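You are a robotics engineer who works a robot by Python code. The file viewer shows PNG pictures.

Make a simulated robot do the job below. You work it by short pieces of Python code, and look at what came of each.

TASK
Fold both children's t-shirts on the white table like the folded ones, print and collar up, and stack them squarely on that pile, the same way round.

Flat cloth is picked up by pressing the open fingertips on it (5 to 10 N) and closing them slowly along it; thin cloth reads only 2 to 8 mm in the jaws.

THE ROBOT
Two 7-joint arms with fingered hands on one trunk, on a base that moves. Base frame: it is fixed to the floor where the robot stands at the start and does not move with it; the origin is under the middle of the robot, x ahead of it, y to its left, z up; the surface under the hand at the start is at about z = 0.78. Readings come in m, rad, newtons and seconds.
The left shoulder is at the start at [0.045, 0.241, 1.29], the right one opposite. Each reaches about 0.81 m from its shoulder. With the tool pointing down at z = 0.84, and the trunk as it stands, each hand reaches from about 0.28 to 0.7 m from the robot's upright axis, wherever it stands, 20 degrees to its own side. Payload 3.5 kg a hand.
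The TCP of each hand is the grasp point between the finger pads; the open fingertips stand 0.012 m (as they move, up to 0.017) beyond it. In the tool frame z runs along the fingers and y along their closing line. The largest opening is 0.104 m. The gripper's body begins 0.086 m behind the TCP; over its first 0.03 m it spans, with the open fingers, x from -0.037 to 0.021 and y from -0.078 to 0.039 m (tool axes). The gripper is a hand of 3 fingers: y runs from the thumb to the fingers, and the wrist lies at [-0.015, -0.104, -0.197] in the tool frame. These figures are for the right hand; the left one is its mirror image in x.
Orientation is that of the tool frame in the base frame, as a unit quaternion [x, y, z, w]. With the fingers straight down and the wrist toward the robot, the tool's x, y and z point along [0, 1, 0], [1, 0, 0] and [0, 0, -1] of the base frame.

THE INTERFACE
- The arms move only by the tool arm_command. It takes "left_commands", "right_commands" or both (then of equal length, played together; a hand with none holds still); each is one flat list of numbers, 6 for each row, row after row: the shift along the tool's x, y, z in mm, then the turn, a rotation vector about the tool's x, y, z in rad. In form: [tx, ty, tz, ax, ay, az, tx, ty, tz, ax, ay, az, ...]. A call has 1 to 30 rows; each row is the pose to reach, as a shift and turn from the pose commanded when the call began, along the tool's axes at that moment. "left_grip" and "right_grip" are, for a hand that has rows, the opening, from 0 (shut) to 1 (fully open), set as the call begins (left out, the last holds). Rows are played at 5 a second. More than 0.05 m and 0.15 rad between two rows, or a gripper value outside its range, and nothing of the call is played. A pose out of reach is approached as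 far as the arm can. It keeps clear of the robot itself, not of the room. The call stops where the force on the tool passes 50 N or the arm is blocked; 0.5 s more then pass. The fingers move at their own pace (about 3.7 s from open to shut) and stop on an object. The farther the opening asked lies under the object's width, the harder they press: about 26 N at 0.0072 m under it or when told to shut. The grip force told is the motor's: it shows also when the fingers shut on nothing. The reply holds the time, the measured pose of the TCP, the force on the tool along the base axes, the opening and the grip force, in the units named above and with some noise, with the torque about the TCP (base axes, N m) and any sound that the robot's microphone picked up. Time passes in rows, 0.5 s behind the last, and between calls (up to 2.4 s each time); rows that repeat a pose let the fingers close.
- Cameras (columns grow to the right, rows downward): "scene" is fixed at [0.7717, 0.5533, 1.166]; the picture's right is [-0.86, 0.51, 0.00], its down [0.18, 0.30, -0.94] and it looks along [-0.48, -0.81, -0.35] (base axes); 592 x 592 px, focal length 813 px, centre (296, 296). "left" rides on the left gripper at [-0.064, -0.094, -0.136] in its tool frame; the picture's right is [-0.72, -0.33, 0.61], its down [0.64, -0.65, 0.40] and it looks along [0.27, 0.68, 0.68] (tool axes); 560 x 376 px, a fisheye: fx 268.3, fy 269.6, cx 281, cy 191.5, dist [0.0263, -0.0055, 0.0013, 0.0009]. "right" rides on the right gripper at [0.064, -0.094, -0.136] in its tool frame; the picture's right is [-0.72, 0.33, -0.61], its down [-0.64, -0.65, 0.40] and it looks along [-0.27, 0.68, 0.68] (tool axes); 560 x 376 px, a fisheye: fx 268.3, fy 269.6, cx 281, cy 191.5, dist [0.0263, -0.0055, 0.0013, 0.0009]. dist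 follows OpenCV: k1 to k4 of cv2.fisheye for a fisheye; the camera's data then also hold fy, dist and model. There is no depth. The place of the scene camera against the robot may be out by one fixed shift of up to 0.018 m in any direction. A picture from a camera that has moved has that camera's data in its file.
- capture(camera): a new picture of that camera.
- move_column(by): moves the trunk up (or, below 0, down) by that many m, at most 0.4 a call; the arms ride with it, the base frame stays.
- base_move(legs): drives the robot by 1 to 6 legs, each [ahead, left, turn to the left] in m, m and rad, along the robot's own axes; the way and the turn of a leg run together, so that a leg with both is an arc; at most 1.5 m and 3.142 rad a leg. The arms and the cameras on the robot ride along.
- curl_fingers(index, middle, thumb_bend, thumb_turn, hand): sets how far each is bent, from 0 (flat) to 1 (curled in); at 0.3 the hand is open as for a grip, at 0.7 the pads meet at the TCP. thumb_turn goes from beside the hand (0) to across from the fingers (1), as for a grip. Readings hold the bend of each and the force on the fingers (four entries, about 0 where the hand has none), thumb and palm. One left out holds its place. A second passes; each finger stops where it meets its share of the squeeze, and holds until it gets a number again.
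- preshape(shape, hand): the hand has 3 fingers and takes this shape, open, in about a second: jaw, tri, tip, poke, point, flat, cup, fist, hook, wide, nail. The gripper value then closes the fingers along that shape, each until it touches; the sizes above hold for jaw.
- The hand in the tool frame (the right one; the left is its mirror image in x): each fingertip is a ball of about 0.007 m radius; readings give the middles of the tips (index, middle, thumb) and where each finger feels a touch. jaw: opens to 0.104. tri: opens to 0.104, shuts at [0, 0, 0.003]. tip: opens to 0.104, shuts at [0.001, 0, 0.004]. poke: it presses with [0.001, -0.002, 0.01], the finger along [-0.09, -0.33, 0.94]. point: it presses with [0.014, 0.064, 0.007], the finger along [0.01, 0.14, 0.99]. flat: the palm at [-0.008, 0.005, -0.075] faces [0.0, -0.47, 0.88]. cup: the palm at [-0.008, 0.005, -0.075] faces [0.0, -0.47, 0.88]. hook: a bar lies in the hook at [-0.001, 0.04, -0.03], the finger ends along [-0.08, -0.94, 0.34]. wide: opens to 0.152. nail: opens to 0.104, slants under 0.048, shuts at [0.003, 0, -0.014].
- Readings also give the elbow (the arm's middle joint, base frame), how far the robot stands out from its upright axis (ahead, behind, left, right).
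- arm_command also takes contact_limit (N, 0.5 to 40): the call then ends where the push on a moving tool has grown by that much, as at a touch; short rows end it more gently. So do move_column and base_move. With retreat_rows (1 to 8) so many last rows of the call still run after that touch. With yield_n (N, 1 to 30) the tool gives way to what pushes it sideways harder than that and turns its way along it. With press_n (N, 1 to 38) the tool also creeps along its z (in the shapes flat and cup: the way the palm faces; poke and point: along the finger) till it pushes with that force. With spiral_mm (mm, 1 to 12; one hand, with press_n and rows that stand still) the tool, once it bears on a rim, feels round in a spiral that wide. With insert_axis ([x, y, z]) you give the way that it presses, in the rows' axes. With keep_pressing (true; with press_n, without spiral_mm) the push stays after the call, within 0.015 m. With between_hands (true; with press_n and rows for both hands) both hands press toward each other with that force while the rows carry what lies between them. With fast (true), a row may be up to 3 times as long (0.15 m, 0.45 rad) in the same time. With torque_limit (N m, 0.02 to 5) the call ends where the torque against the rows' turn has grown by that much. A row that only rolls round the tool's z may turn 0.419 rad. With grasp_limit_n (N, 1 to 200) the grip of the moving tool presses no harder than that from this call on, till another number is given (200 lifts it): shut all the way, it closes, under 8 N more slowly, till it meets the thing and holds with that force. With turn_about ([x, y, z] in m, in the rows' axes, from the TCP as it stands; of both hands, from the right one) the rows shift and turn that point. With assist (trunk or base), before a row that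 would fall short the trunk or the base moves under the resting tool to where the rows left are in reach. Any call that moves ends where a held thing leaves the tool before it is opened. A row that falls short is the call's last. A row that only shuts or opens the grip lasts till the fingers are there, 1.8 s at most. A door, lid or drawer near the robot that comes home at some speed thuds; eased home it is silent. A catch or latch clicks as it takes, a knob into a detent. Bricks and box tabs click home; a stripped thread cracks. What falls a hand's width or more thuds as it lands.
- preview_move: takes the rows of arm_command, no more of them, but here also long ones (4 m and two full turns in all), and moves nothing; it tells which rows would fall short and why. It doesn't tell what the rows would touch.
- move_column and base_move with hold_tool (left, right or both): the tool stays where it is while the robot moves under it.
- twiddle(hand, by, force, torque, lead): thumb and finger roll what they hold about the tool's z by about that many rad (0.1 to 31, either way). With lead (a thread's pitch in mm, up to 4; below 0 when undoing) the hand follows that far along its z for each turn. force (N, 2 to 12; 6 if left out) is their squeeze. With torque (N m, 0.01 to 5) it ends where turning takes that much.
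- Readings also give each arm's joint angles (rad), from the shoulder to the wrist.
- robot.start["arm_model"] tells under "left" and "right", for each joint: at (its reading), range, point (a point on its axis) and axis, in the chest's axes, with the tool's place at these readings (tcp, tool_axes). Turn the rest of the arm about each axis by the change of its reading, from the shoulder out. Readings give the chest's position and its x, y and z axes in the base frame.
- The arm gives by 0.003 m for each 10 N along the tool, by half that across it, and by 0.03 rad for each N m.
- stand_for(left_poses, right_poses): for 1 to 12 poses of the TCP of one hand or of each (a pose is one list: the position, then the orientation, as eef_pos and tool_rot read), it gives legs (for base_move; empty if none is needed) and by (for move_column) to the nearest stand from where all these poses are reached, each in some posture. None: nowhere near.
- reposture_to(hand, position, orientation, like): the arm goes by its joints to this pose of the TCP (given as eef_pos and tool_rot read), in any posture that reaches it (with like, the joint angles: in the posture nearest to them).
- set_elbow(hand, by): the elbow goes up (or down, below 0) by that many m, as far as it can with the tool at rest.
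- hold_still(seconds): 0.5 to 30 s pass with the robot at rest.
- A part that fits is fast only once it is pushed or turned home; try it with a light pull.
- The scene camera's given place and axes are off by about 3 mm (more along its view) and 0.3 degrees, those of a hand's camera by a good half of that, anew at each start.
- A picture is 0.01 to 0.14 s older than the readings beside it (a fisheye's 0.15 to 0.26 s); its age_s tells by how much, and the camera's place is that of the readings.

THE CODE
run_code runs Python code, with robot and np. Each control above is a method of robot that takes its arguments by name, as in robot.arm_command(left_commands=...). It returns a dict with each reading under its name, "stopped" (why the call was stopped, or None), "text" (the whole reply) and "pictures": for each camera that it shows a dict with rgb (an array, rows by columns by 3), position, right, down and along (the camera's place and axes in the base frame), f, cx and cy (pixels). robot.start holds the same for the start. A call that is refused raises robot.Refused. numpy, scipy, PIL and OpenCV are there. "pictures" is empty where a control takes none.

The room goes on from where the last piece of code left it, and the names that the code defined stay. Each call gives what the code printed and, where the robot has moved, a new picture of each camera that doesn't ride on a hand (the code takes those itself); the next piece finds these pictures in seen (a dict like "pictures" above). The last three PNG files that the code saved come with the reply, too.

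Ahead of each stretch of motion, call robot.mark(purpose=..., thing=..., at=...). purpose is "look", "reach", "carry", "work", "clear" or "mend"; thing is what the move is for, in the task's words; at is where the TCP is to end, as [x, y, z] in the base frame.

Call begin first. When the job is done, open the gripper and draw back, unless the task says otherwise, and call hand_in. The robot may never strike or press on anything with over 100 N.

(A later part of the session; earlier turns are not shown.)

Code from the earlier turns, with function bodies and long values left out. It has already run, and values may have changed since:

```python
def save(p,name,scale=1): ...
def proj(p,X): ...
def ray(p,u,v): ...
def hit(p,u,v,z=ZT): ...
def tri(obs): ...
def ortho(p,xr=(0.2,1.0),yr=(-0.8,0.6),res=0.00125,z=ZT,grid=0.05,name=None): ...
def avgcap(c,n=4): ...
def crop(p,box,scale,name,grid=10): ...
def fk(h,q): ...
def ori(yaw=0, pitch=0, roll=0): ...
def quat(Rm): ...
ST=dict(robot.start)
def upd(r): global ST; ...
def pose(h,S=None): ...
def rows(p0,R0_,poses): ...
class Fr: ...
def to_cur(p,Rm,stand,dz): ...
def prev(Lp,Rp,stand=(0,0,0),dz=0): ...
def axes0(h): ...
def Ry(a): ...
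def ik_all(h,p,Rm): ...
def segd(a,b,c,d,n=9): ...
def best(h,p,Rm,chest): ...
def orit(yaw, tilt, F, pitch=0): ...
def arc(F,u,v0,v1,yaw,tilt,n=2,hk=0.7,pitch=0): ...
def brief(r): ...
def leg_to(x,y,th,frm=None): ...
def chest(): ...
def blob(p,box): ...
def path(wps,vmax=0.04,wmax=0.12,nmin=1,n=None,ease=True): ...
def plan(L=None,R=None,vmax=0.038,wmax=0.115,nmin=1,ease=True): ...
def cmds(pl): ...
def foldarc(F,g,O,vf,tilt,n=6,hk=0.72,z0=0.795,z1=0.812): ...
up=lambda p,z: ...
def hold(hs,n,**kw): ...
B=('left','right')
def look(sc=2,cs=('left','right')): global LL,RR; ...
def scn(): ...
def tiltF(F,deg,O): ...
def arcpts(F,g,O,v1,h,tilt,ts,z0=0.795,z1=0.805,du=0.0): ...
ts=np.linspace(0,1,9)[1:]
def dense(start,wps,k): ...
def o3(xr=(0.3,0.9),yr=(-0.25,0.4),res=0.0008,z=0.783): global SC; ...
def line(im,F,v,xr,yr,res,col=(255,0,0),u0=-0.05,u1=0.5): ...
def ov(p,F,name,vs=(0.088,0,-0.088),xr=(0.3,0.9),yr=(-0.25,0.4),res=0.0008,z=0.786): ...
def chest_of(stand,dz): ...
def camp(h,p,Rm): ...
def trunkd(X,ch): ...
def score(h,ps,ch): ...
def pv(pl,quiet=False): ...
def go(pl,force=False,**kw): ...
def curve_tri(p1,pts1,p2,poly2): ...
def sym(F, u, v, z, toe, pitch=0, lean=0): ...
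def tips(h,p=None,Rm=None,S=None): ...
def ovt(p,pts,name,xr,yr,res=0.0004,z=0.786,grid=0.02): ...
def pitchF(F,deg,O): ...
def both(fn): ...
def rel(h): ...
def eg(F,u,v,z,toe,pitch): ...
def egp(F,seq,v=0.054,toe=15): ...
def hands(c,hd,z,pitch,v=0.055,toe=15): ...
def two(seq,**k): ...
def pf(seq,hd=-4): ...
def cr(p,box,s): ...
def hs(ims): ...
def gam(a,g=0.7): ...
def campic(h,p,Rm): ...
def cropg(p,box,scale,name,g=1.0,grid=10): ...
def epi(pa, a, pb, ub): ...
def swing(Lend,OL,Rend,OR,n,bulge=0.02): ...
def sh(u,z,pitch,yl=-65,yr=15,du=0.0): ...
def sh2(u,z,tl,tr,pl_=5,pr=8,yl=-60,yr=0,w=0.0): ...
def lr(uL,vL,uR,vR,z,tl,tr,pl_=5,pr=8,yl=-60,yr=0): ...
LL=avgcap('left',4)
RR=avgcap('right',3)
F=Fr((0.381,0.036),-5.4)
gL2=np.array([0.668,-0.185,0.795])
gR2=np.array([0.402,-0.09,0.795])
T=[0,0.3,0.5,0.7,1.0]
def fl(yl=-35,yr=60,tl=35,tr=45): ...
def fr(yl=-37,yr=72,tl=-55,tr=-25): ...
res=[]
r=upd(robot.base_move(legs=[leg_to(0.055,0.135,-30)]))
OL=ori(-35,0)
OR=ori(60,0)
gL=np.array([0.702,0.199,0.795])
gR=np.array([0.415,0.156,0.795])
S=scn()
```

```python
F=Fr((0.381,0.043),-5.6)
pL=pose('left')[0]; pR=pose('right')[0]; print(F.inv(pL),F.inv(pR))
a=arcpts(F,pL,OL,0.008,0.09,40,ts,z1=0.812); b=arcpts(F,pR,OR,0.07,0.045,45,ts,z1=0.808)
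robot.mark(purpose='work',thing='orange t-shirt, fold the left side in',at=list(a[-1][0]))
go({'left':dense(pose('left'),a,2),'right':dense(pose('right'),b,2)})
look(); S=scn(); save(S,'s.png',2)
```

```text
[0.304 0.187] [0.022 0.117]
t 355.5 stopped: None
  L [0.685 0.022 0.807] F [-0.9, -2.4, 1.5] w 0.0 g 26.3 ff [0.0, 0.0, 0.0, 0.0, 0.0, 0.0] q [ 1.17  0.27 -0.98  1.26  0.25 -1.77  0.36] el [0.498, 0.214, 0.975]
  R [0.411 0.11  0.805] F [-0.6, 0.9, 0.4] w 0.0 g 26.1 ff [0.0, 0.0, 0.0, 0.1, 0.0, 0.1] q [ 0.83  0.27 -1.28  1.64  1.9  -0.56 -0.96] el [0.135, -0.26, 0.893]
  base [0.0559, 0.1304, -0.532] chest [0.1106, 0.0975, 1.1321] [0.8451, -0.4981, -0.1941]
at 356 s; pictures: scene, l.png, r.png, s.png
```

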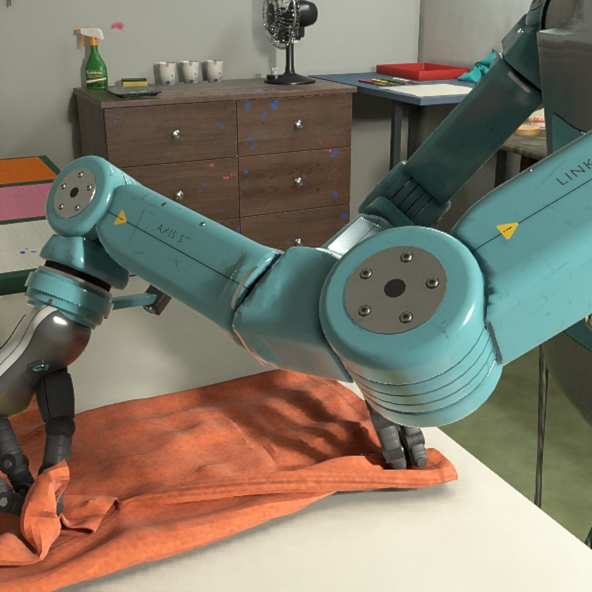

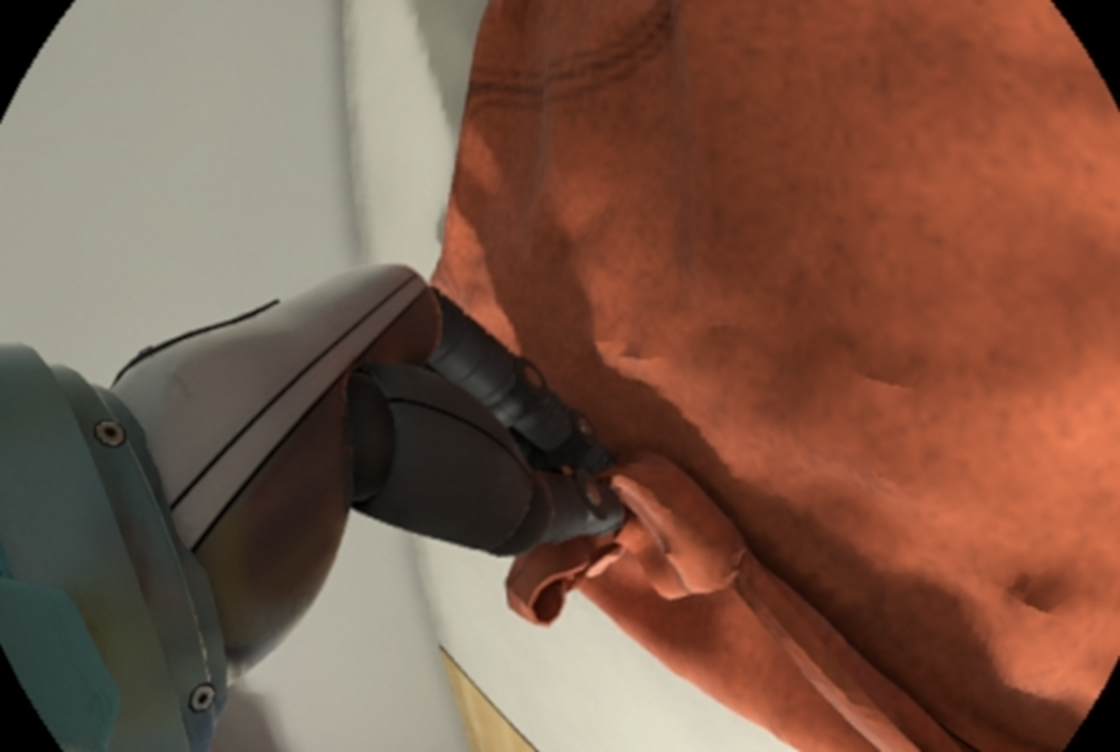

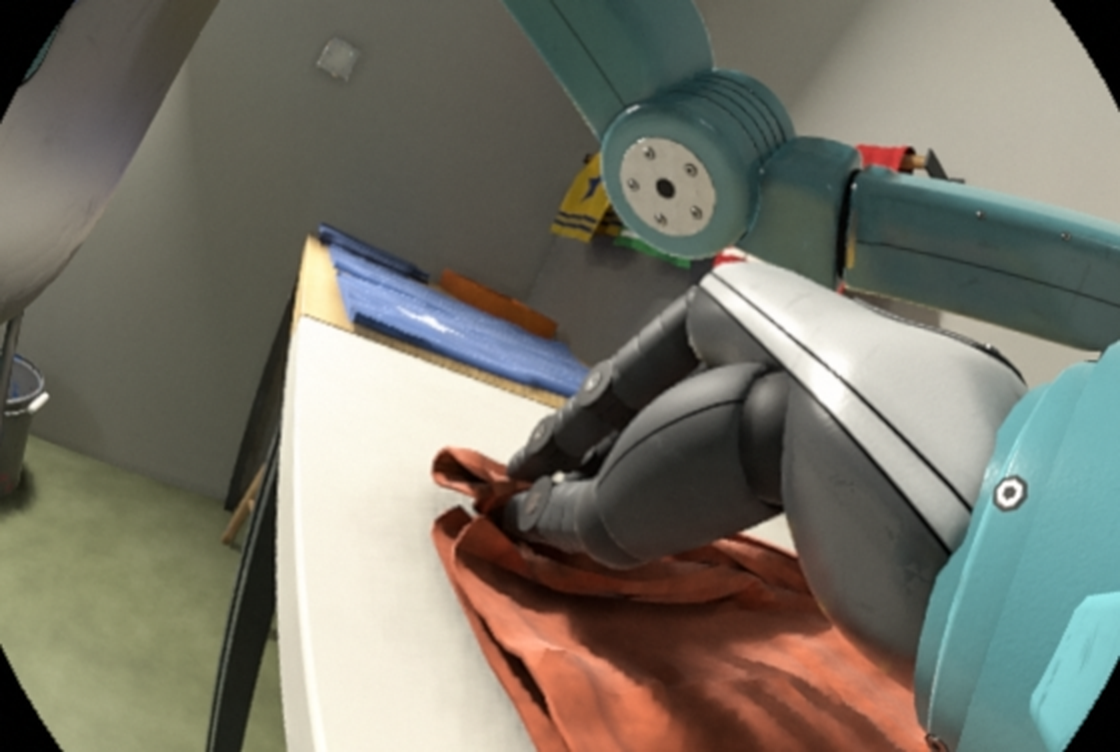

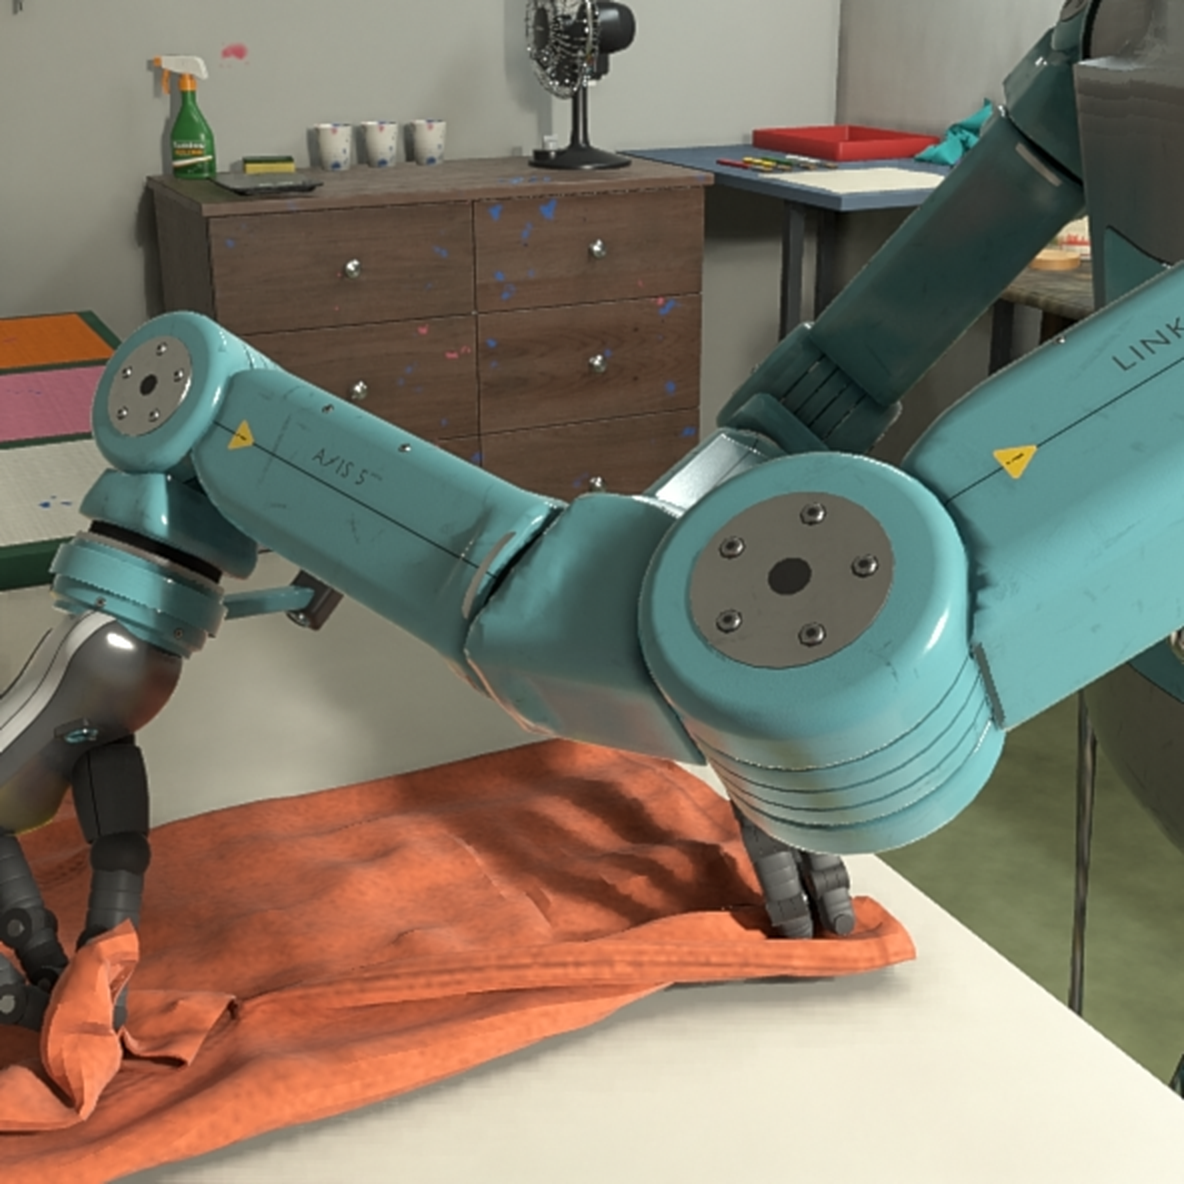

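```python
ov(S,F,'a.png',xr=(0.33,0.8),yr=(-0.25,0.22),res=0.0005,z=0.787)
ov(LL,F,'b.png',xr=(0.45,0.86),yr=(-0.2,0.2),res=0.0005,z=0.787)
cropg(RR,(200,200,420,376),5,'c.png',g=0.6,grid=20)
for nm,a,b in [('corner',(457,478),(219,232)),('hem bend',(436,450),(218,263))]:
    X,e=tri([(S,)+a,(RR,)+b]); print(nm,X.round(3),np.round(F.inv(X),3),e)
```

```text
corner [0.388 0.14  0.792] [-0.002  0.097] [np.float64(6.464251428924992e-05), np.float64(6.46425142893185e-05)]
hem bend [0.373 0.097 0.791] [-0.013  0.053] [np.float64(0.0011065280816304542), np.float64(0.0011065280816304418)]
at 356 s; pictures: a.png, b.png, c.png
```

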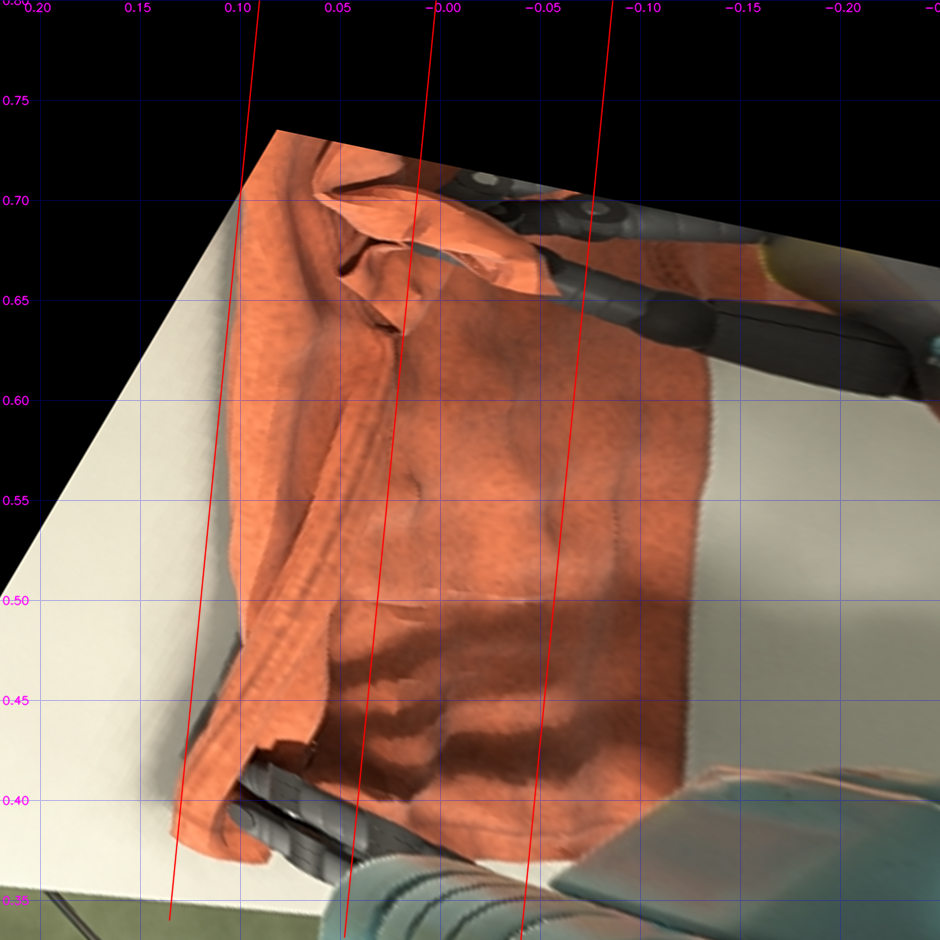

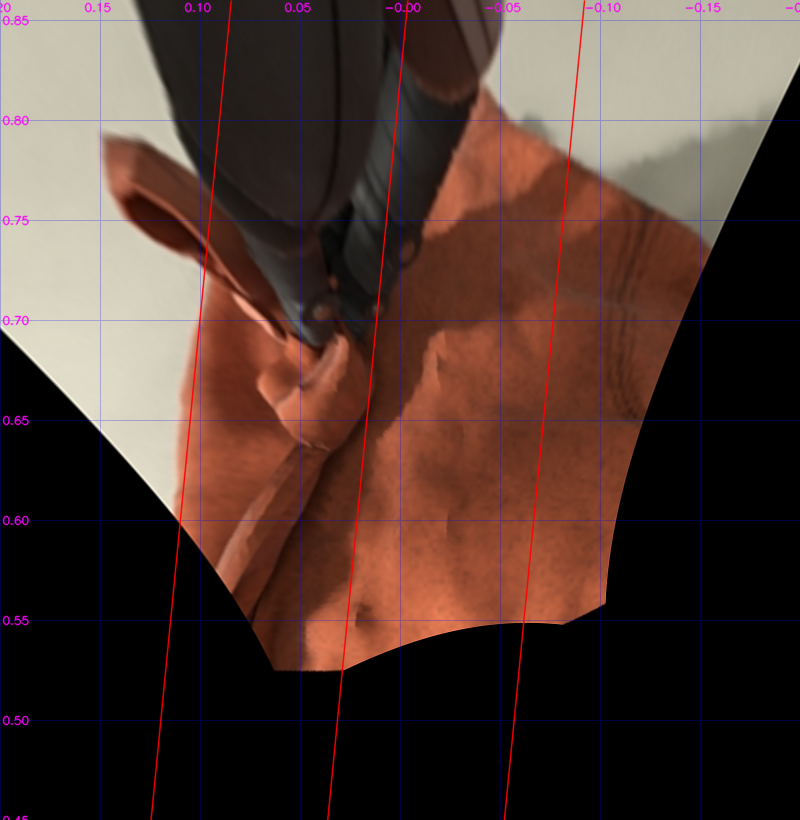

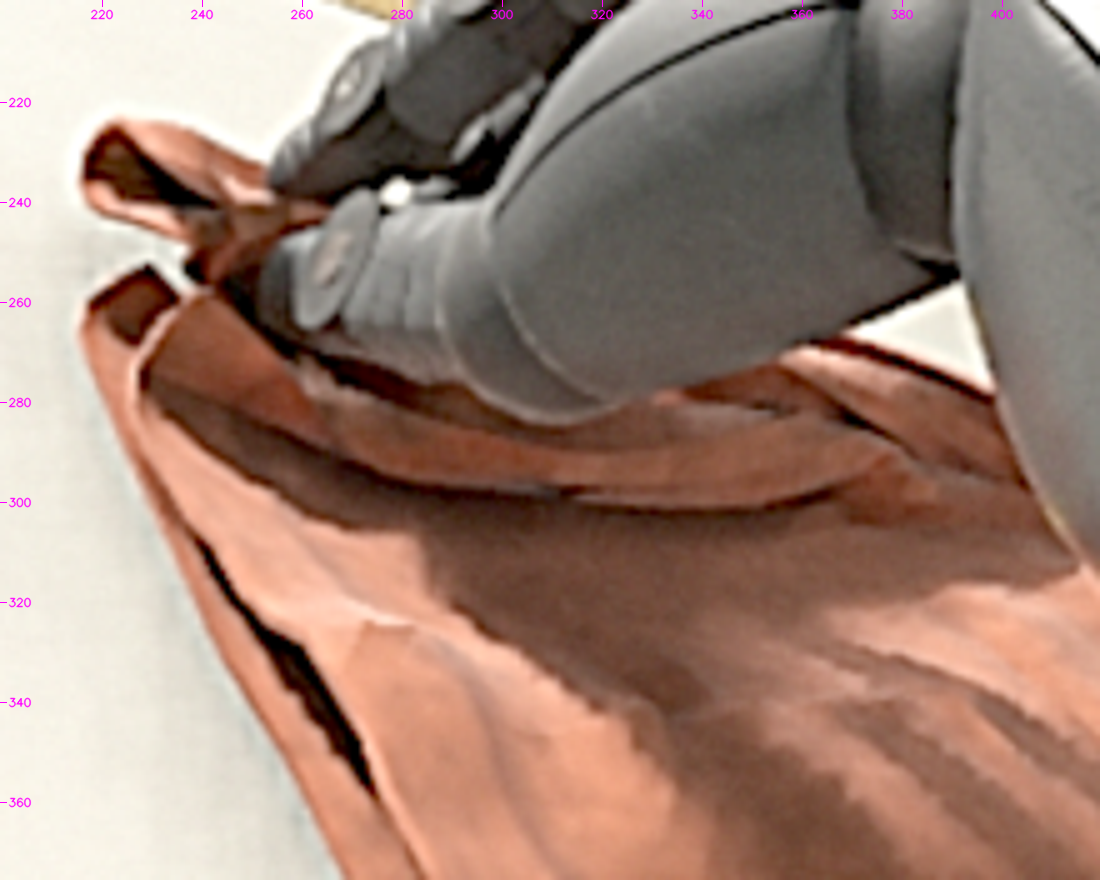

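```python
robot.mark(purpose='work',thing='orange t-shirt, smooth the left flap',at=list(F(0.25,0.08,0.86)))
pl0,Rl0=pose('left'); u,v=F.inv(pl0)
Lw=[(F(u,v-0.002,0.81),tiltF(F,30,OL)),(F(u,v-0.012,0.81),tiltF(F,15,OL)),(F(u,v-0.03,0.835),tiltF(F,5,OL)),(F(u,v-0.01,0.885),ori(-45,0)),(F(u-0.01,0.08,0.89),ori(-60,0))]
go({'left':dense((pl0,Rl0),Lw,3)},left_grip=0.3)
look(cs=('left',)); S=scn(); ov(LL,F,'b.png',xr=(0.36,0.86),yr=(-0.2,0.2),res=0.0005,z=0.795)
ch=chest()
for y in (-70,-90,-110,-125): print(y,[round(float(score('left',[(F(uu,0.055,0.80),ori(y,0))],ch)),2) for uu in (0.25,0.15,0.08,0.02)])
```

```text
t 359.0 stopped: None
  L [0.681 0.094 0.891] F [0.1, -0.6, -0.6] w 0.0343 g 0.0 ff [0.1, 0.0, 0.1, 0.0, 0.0, 0.0] q [ 0.86  0.82 -0.41  1.79  1.05 -1.38 -0.02] el [0.489, 0.399, 0.975]
  R [0.411 0.11  0.805] F [-1.0, 0.6, 0.3] w 0.0 g 25.9 ff [0.1, 0.0, 0.0, 0.0, 0.0, 0.1] q [ 0.83  0.27 -1.28  1.63  1.9  -0.57 -0.96] el [0.135, -0.26, 0.894]
  base [0.0559, 0.1304, -0.532] chest [0.1105, 0.0974, 1.1327] [0.8452, -0.4981, -0.1937]
-70 [0.71, 0.31, 0.08, -0.09]
-90 [0.87, 0.44, 0.19, 0.0]
-110 [0.92, 0.59, 0.32, 0.12]
-125 [0.82, 0.71, 0.43, 0.22]
at 359 s; pictures: scene, l.png, b.png
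```

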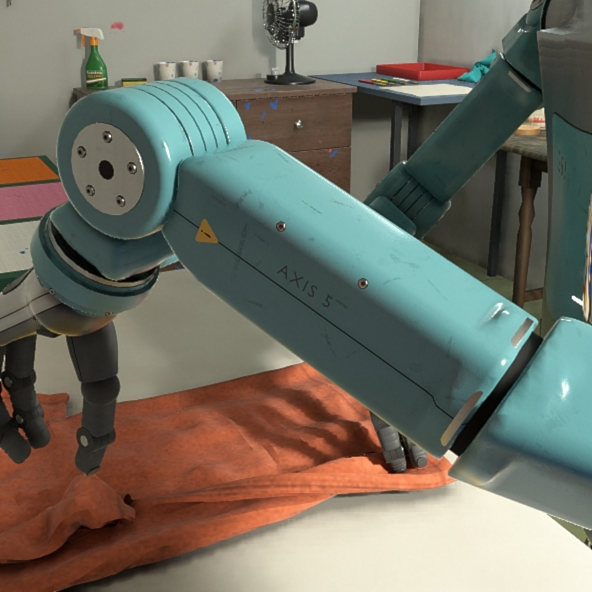

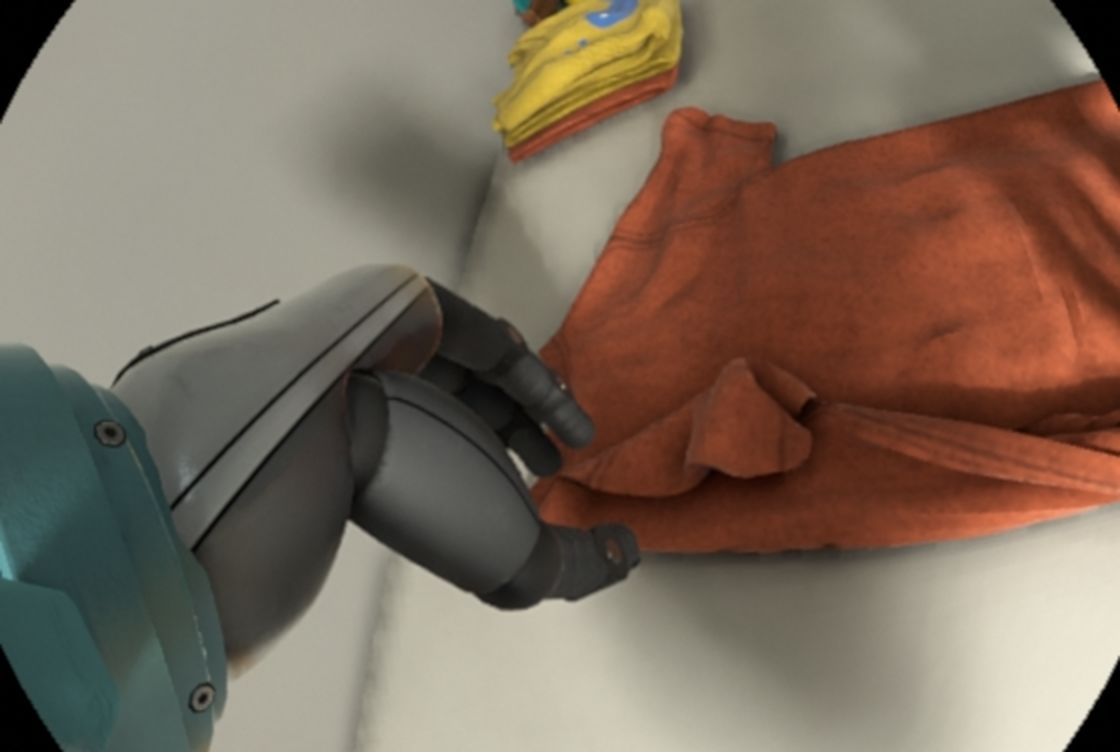

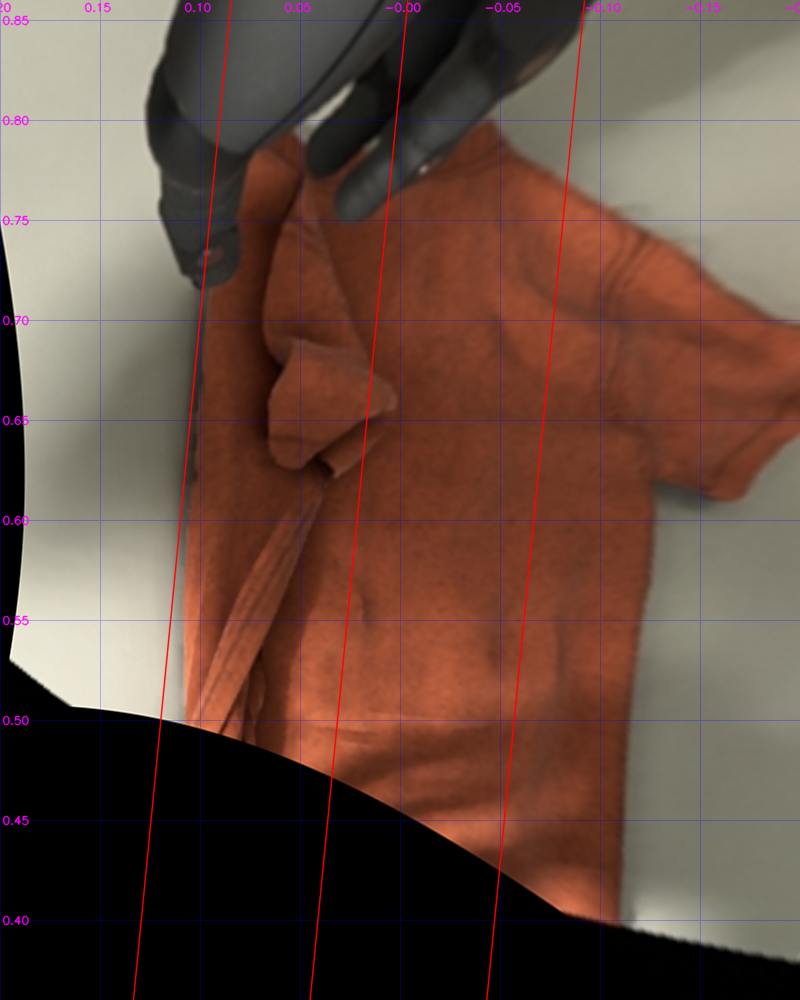

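```python
O=ori(-30,0)
Lw=[(F(0.30,0.074,0.845),ori(-38,0)),(F(0.30,0.066,0.814),O),(F(0.30,0.03,0.811),O),(F(0.30,-0.015,0.809),O),(F(0.30,-0.04,0.812),O),(F(0.29,-0.045,0.85),ori(-40,0))]
go(plan(L=Lw,vmax=0.02),left_grip=0.33)
robot.mark(purpose='reach',thing='orange t-shirt, side edge near the hem',at=list(F(0.085,0.08,0.805)))
go(plan(L=[(F(0.21,0.04,0.885),ori(-75,0)),(F(0.10,0.088,0.865),ori(-105,0))],vmax=0.035),left_grip=0.36)
look(); S=scn(); save(S,'s.png',2)
```

```text
t 362.3 stopped: None
  L [ 0.666 -0.03   0.848] F [-0.3, -0.8, -0.9] w 0.0359 g 0.0 ff [0.0, 0.0, 0.0, 0.0, 0.1, 0.0] q [ 0.97  0.44 -0.64  1.67  0.5  -1.46  0.48] el [0.489, 0.284, 0.942]
  R [0.411 0.11  0.805] F [-0.9, 0.6, -0.1] w 0.0 g 26.2 ff [0.0, 0.0, 0.0, 0.0, 0.0, 0.1] q [ 0.83  0.28 -1.29  1.64  1.89 -0.56 -0.96] el [0.136, -0.261, 0.893]
  base [0.0559, 0.1304, -0.532] chest [0.1108, 0.0973, 1.1315] [0.845, -0.498, -0.1948]
t 365.2 stopped: None
  L [0.489 0.121 0.865] F [0.3, -0.2, 0.4] w 0.0389 g 0.0 ff [0.0, 0.1, 0.0, 0.0, 0.1, 0.0] q [ 0.51  1.01 -0.33  2.26  1.47 -1.34 -0.48] el [0.444, 0.471, 0.975]
  R [0.411 0.11  0.805] F [-0.2, 1.1, 0.0] w 0.0 g 26.5 ff [0.1, 0.0, 0.0, 0.0, 0.1, 0.0] q [ 0.83  0.28 -1.29  1.64  1.89 -0.56 -0.96] el [0.136, -0.261, 0.893]
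  base [0.0559, 0.1304, -0.532] chest [0.111, 0.0972, 1.1314] [0.845, -0.498, -0.195]
at 365 s; pictures: scene, l.png, r.png, s.png
```

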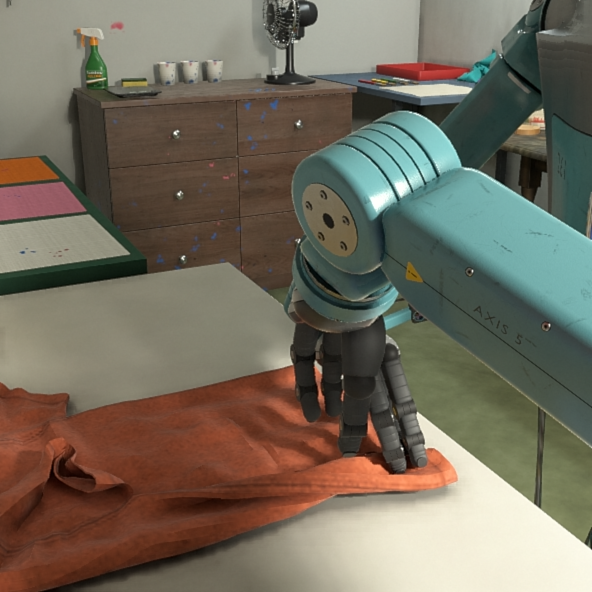

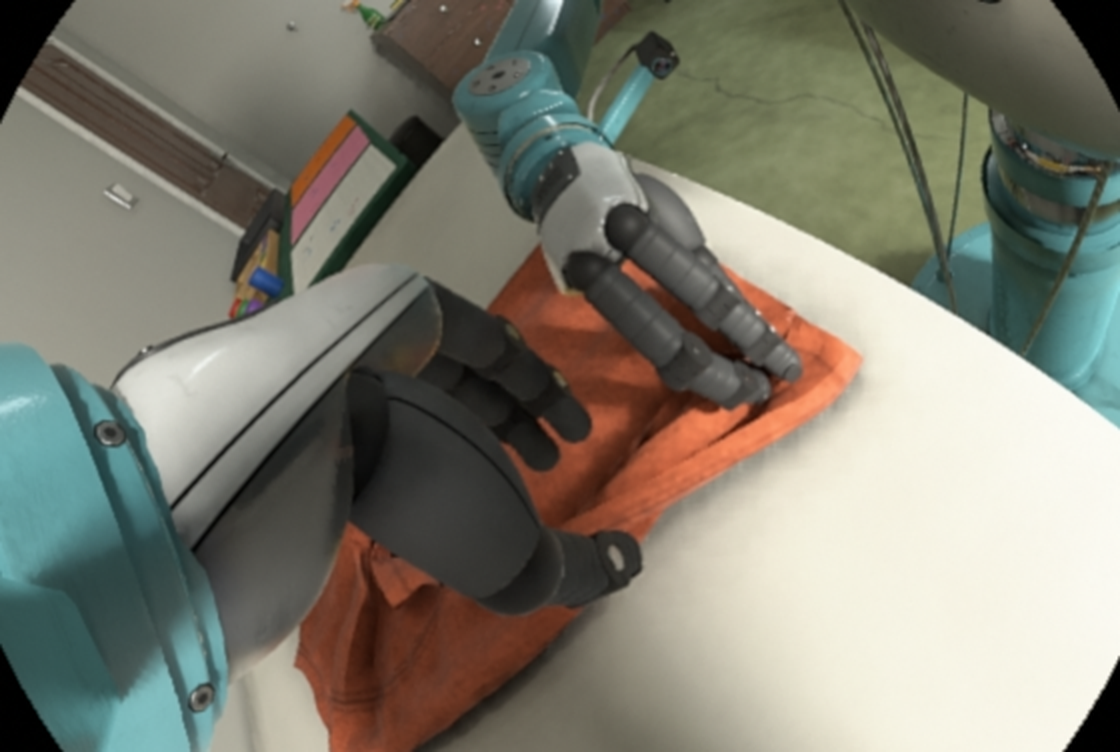

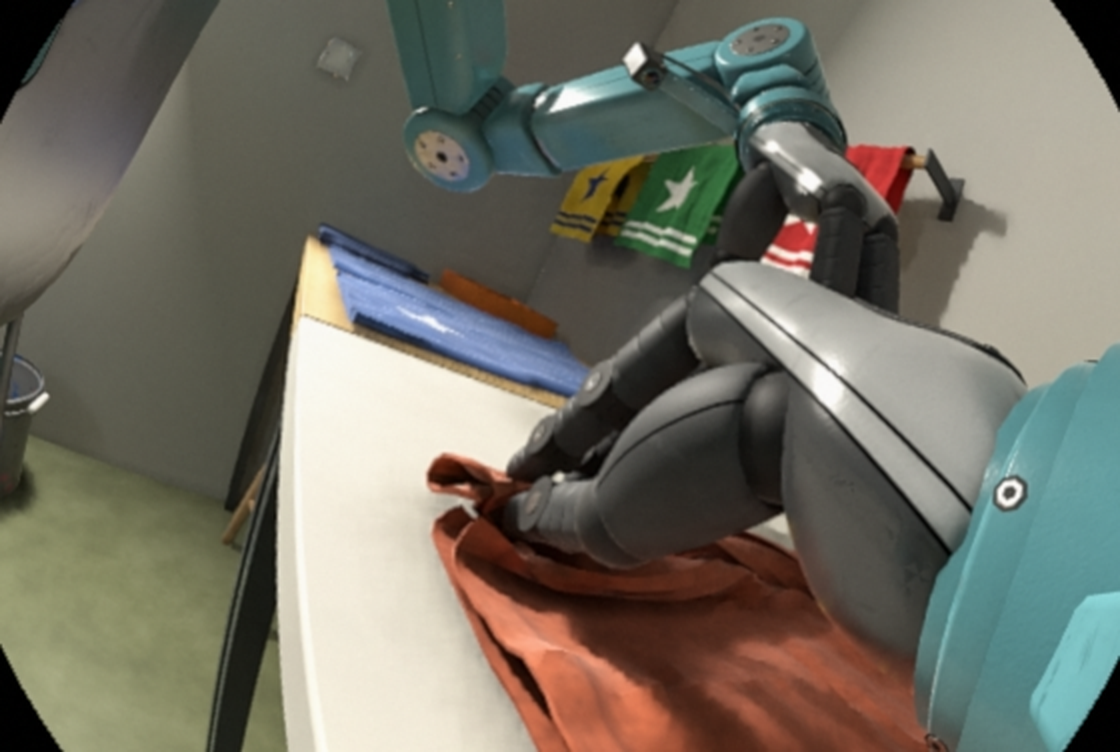

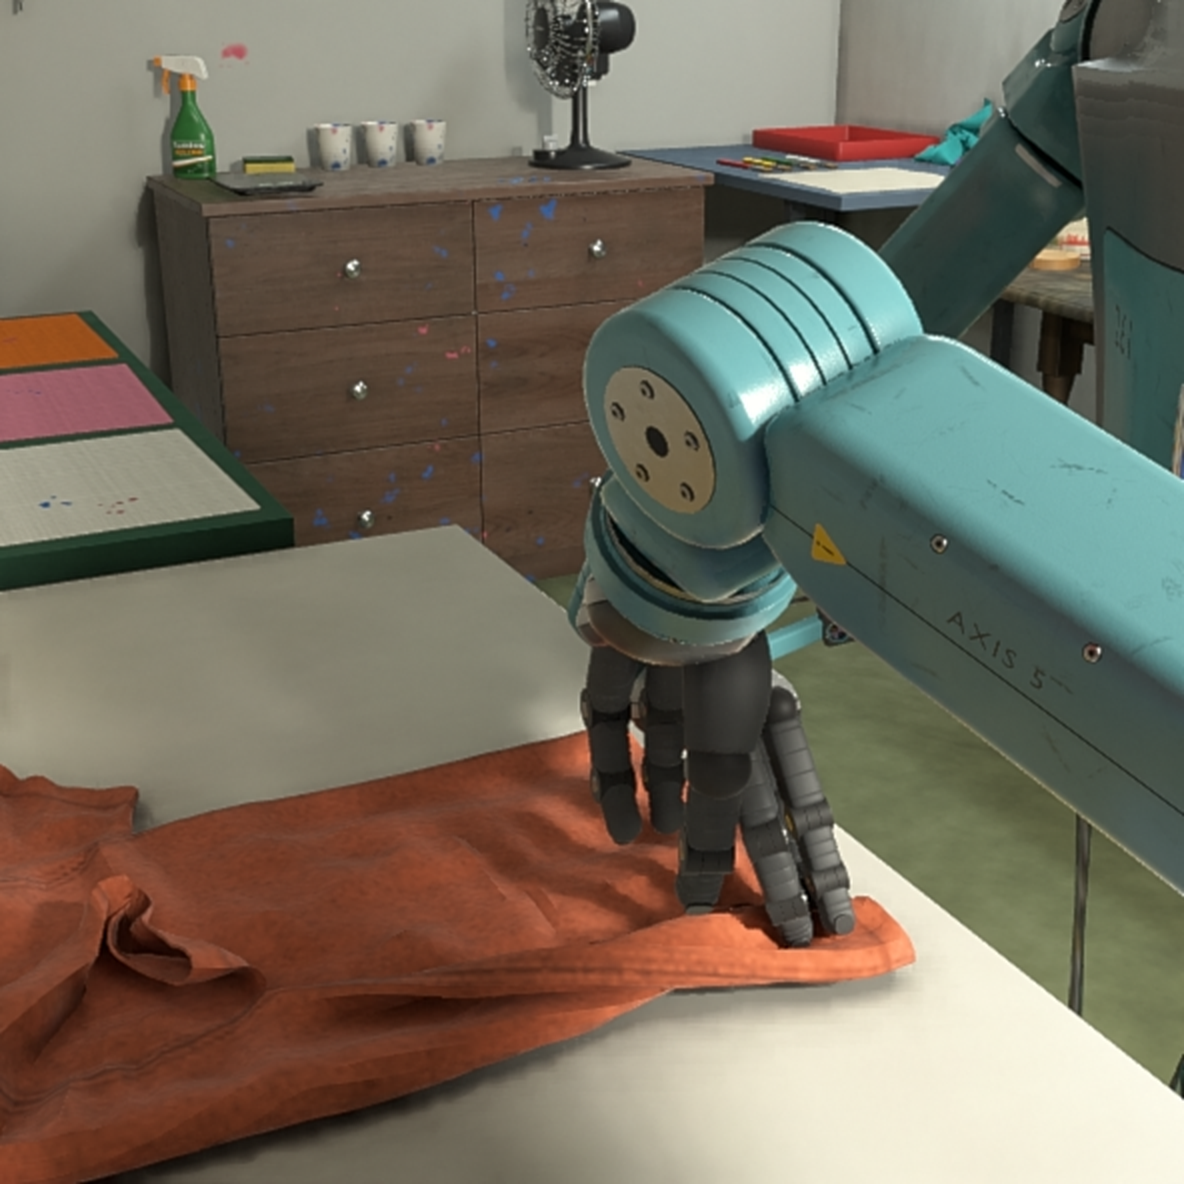

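```python
cropg(S,(200,430,470,530),4,'a.png',g=0.7,grid=10)
cropg(LL,(270,150,440,300),6,'b.png',g=0.7,grid=10)
seamL=[(429,181),(410,200),(385,217),(360,231),(335,245),(310,259),(290,270)]
for X,e in curve_tri(S,[(440,482),(400,484),(360,484),(320,483),(290,484),(260,486)],LL,seamL): print(X.round(3),np.round(F.inv(X),3),round(e,4))
for uv in [(335,495),(300,512),(250,531),(150,560)]: print('base edge',np.round(F.inv(hit(S,*uv,0.784)),3))
```

```text
[0.401 0.134 0.789] [0.011 0.093] 0.0001
[0.434 0.124 0.793] [0.045 0.086] 0.0002
[0.464 0.111 0.796] [0.076 0.076] 0.0
[0.495 0.101 0.801] [0.108 0.068] 0.0001
[0.517 0.092 0.803] [0.13  0.062] 0.0
[0.53  0.075 0.791] [0.146 0.046] 0.0054
base edge [0.093 0.066]
base edge [0.128 0.074]
base edge [0.172 0.08 ]
base edge [0.248 0.081]
at 365 s; pictures: a.png, b.png
```

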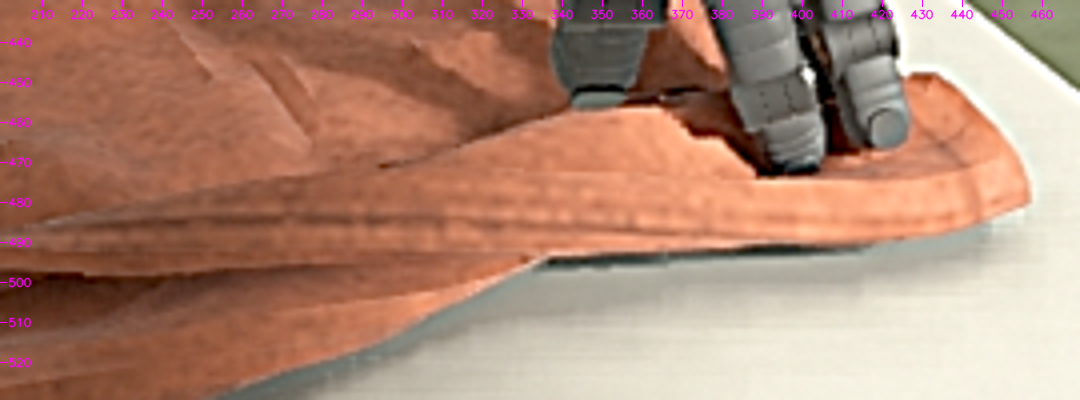

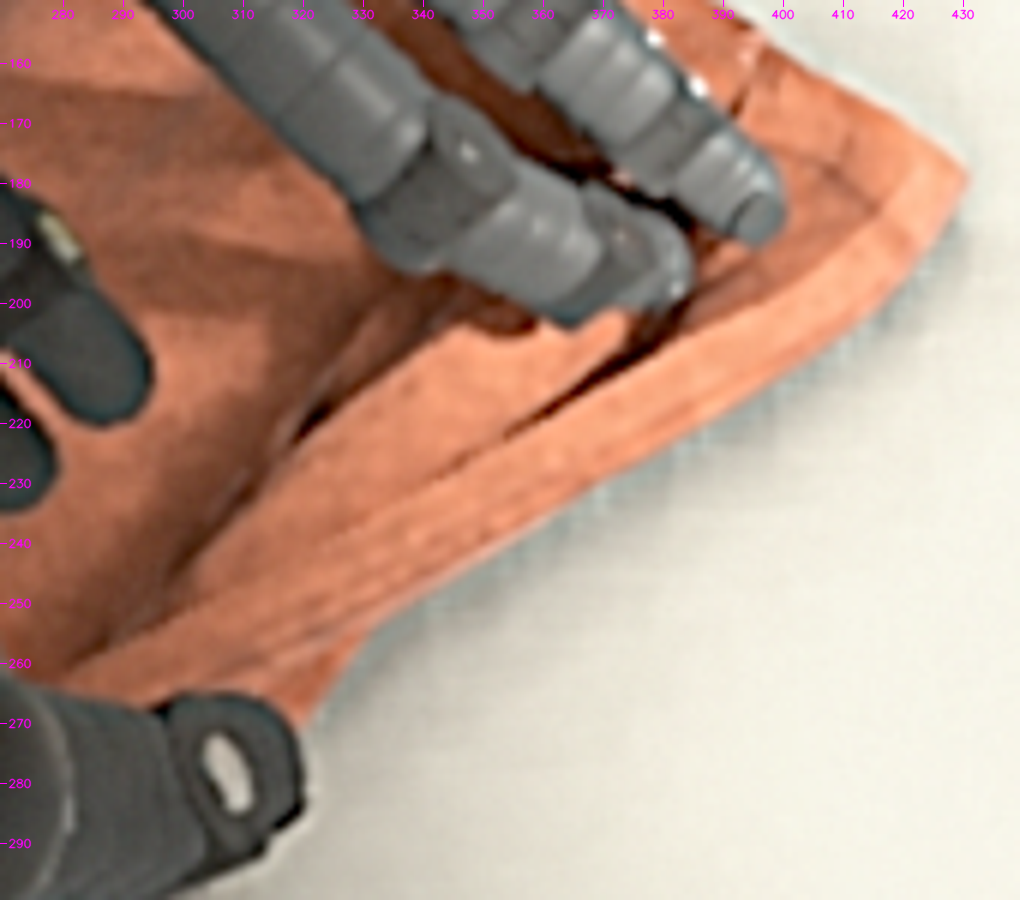

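```python
p0,R0=pose('right'); u,v=F.inv(p0)
OLe=ori(-102,30)
print(score('left',[(F(0.08,0.08,0.81),OLe)],chest()),score('left',[(F(0.08,0.045,0.81),ori(-105,-25))],chest()))
go(plan(L=[(F(0.085,0.112,0.838),OLe)],R=[(F(u,v+0.012,0.828),R0)],vmax=0.02))
look(cs=()); S=scn()
cropg(S,(200,400,480,530),4,'a.png',g=0.7,grid=10)
cropg(LL,(270,130,470,330),5,'b.png',g=0.7,grid=10)
```

```text
0.4061327916560802 0.35736064634838316
t 366.8 stopped: None
  L [0.477 0.147 0.838] F [1.1, 0.0, -0.5] w 0.0389 g 0.1 ff [0.0, 0.1, 0.1, 0.0, 0.0, 0.1] q [-0.21  0.89  0.2   2.13  1.93 -1.03 -1.18] el [0.33, 0.524, 0.947]
  R [0.411 0.122 0.828] F [-0.2, 0.9, -0.2] w 0.0 g 26.4 ff [0.1, 0.0, 0.0, 0.0, 0.1, 0.0] q [ 0.9   0.27 -1.34  1.7   1.84 -0.5  -0.83] el [0.149, -0.267, 0.905]
  base [0.0559, 0.1304, -0.532] chest [0.1108, 0.0974, 1.1316] [0.845, -0.498, -0.1946]
at 367 s; pictures: scene, a.png, b.png
```

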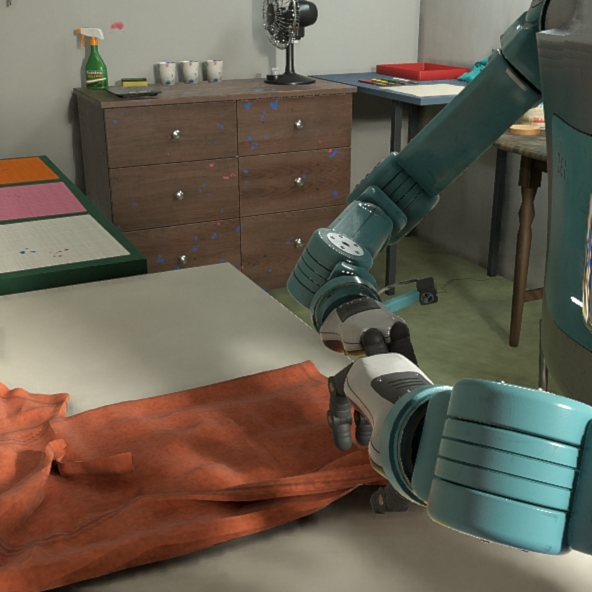

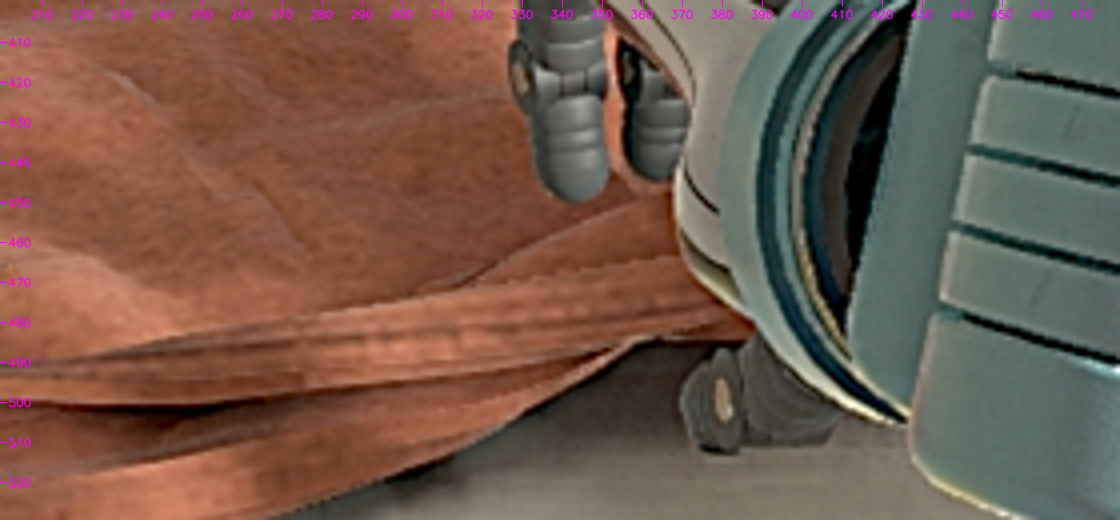

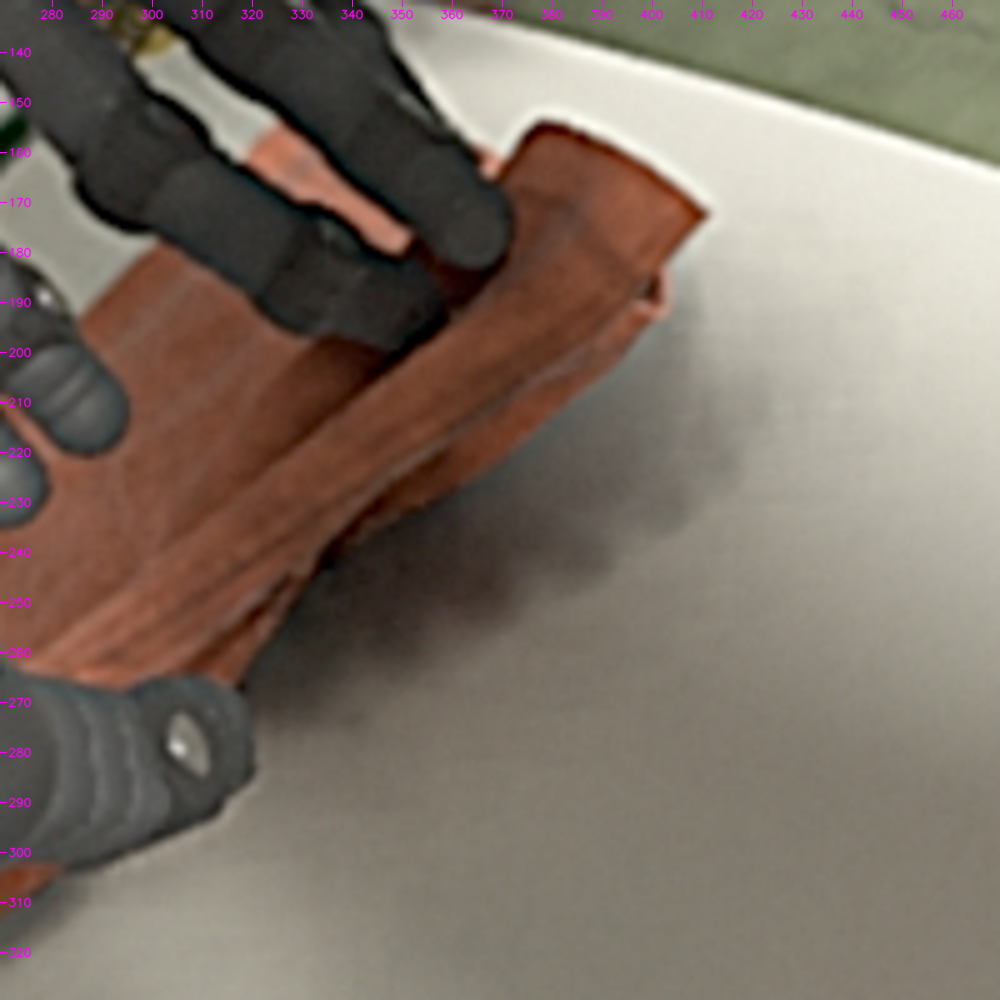

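```python
seamL=[(408,173),(385,190),(360,208),(340,223),(320,239),(300,254),(285,264)]
for X,e in curve_tri(S,[(372,474),(350,477),(330,479),(300,483)],LL,seamL): print('seam',X.round(3),np.round(F.inv(X),3),round(e,4))
for X,e in curve_tri(S,[(355,486),(330,502),(310,513)],LL,[(402,192),(370,222),(345,237),(330,250),(319,267)]): print('bend',X.round(3),np.round(F.inv(X),3),round(e,4))
for P in [F(0.082,0.078,0.812)]:
    t=tips('left',P,OLe); print([(np.round(F.inv(x),3),round(x[2],3)) for x in t])
print([(np.round(F.inv(x),3),round(x[2],3)) for x in tips('right')])
```

```text
seam [0.471 0.136 0.821] [0.08  0.101] 0.0
seam [0.486 0.128 0.819] [0.096 0.095] 0.0
seam [0.498 0.119 0.816] [0.109 0.087] 0.0
seam [0.506 0.089 0.8  ] [0.12  0.058] 0.0013
bend [0.46  0.099 0.786] [0.073 0.064] 0.0
bend [0.485 0.1   0.781] [0.098 0.067] 0.0007
bend [0.49  0.078 0.763] [0.105 0.045] 0.0042
[(array([0.073, 0.055]), np.float64(0.822)), (array([0.091, 0.052]), np.float64(0.822)), (array([0.084, 0.099]), np.float64(0.797))]
[(array([0.017, 0.089]), np.float64(0.828)), (array([0.033, 0.082]), np.float64(0.823)), (array([0.018, 0.078]), np.float64(0.819))]
at 367 s; pictures: none, as the robot has not moved
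```

```python
go(plan(L=[(F(0.084,0.103,0.819),OLe),(F(0.082,0.084,0.815),OLe)],vmax=0.012))
hold(['left'],5,left_grip=0)
look(); print(ST['left_fingertips'])
```

```text
t 368.7 stopped: None
  L [0.471 0.118 0.815] F [1.2, 0.7, -1.1] w 0.0389 g 0.0 ff [0.1, 0.1, 0.0, 0.0, 0.1, 0.0] q [-0.11  0.85  0.04  2.1   1.83 -0.99 -1.17] el [0.337, 0.506, 0.929]
  R [0.411 0.121 0.828] F [-0.7, 0.9, -0.4] w 0.0 g 26.1 ff [0.1, 0.0, 0.1, 0.0, 0.0, 0.0] q [ 0.9   0.27 -1.34  1.7   1.84 -0.5  -0.83] el [0.149, -0.267, 0.905]
  base [0.0559, 0.1304, -0.532] chest [0.1109, 0.0972, 1.1316] [0.845, -0.498, -0.1949]
t 372.1 stopped: None
  L [0.47  0.118 0.815] F [0.3, 0.9, -0.6] w 0.0 g 26.3 ff [0.1, 0.1, 0.0, 0.0, 0.0, 0.0] q [-0.11  0.85  0.04  2.11  1.83 -0.99 -1.17] el [0.337, 0.506, 0.929]
  R [0.411 0.122 0.828] F [0.2, 1.1, -0.2] w 0.0 g 25.9 ff [0.0, 0.0, 0.0, 0.1, 0.0, 0.0] q [ 0.9   0.27 -1.34  1.7   1.84 -0.5  -0.83] el [0.149, -0.267, 0.905]
  base [0.0559, 0.1304, -0.532] chest [0.1109, 0.0973, 1.1316] [0.845, -0.498, -0.1947]
[[-0.0061, 0.0038, 0.0039], [0.0114, -0.0002, 0.0046], [-0.0002, -0.0087, 0.0039]]
at 372 s; pictures: scene, l.png, r.png
```

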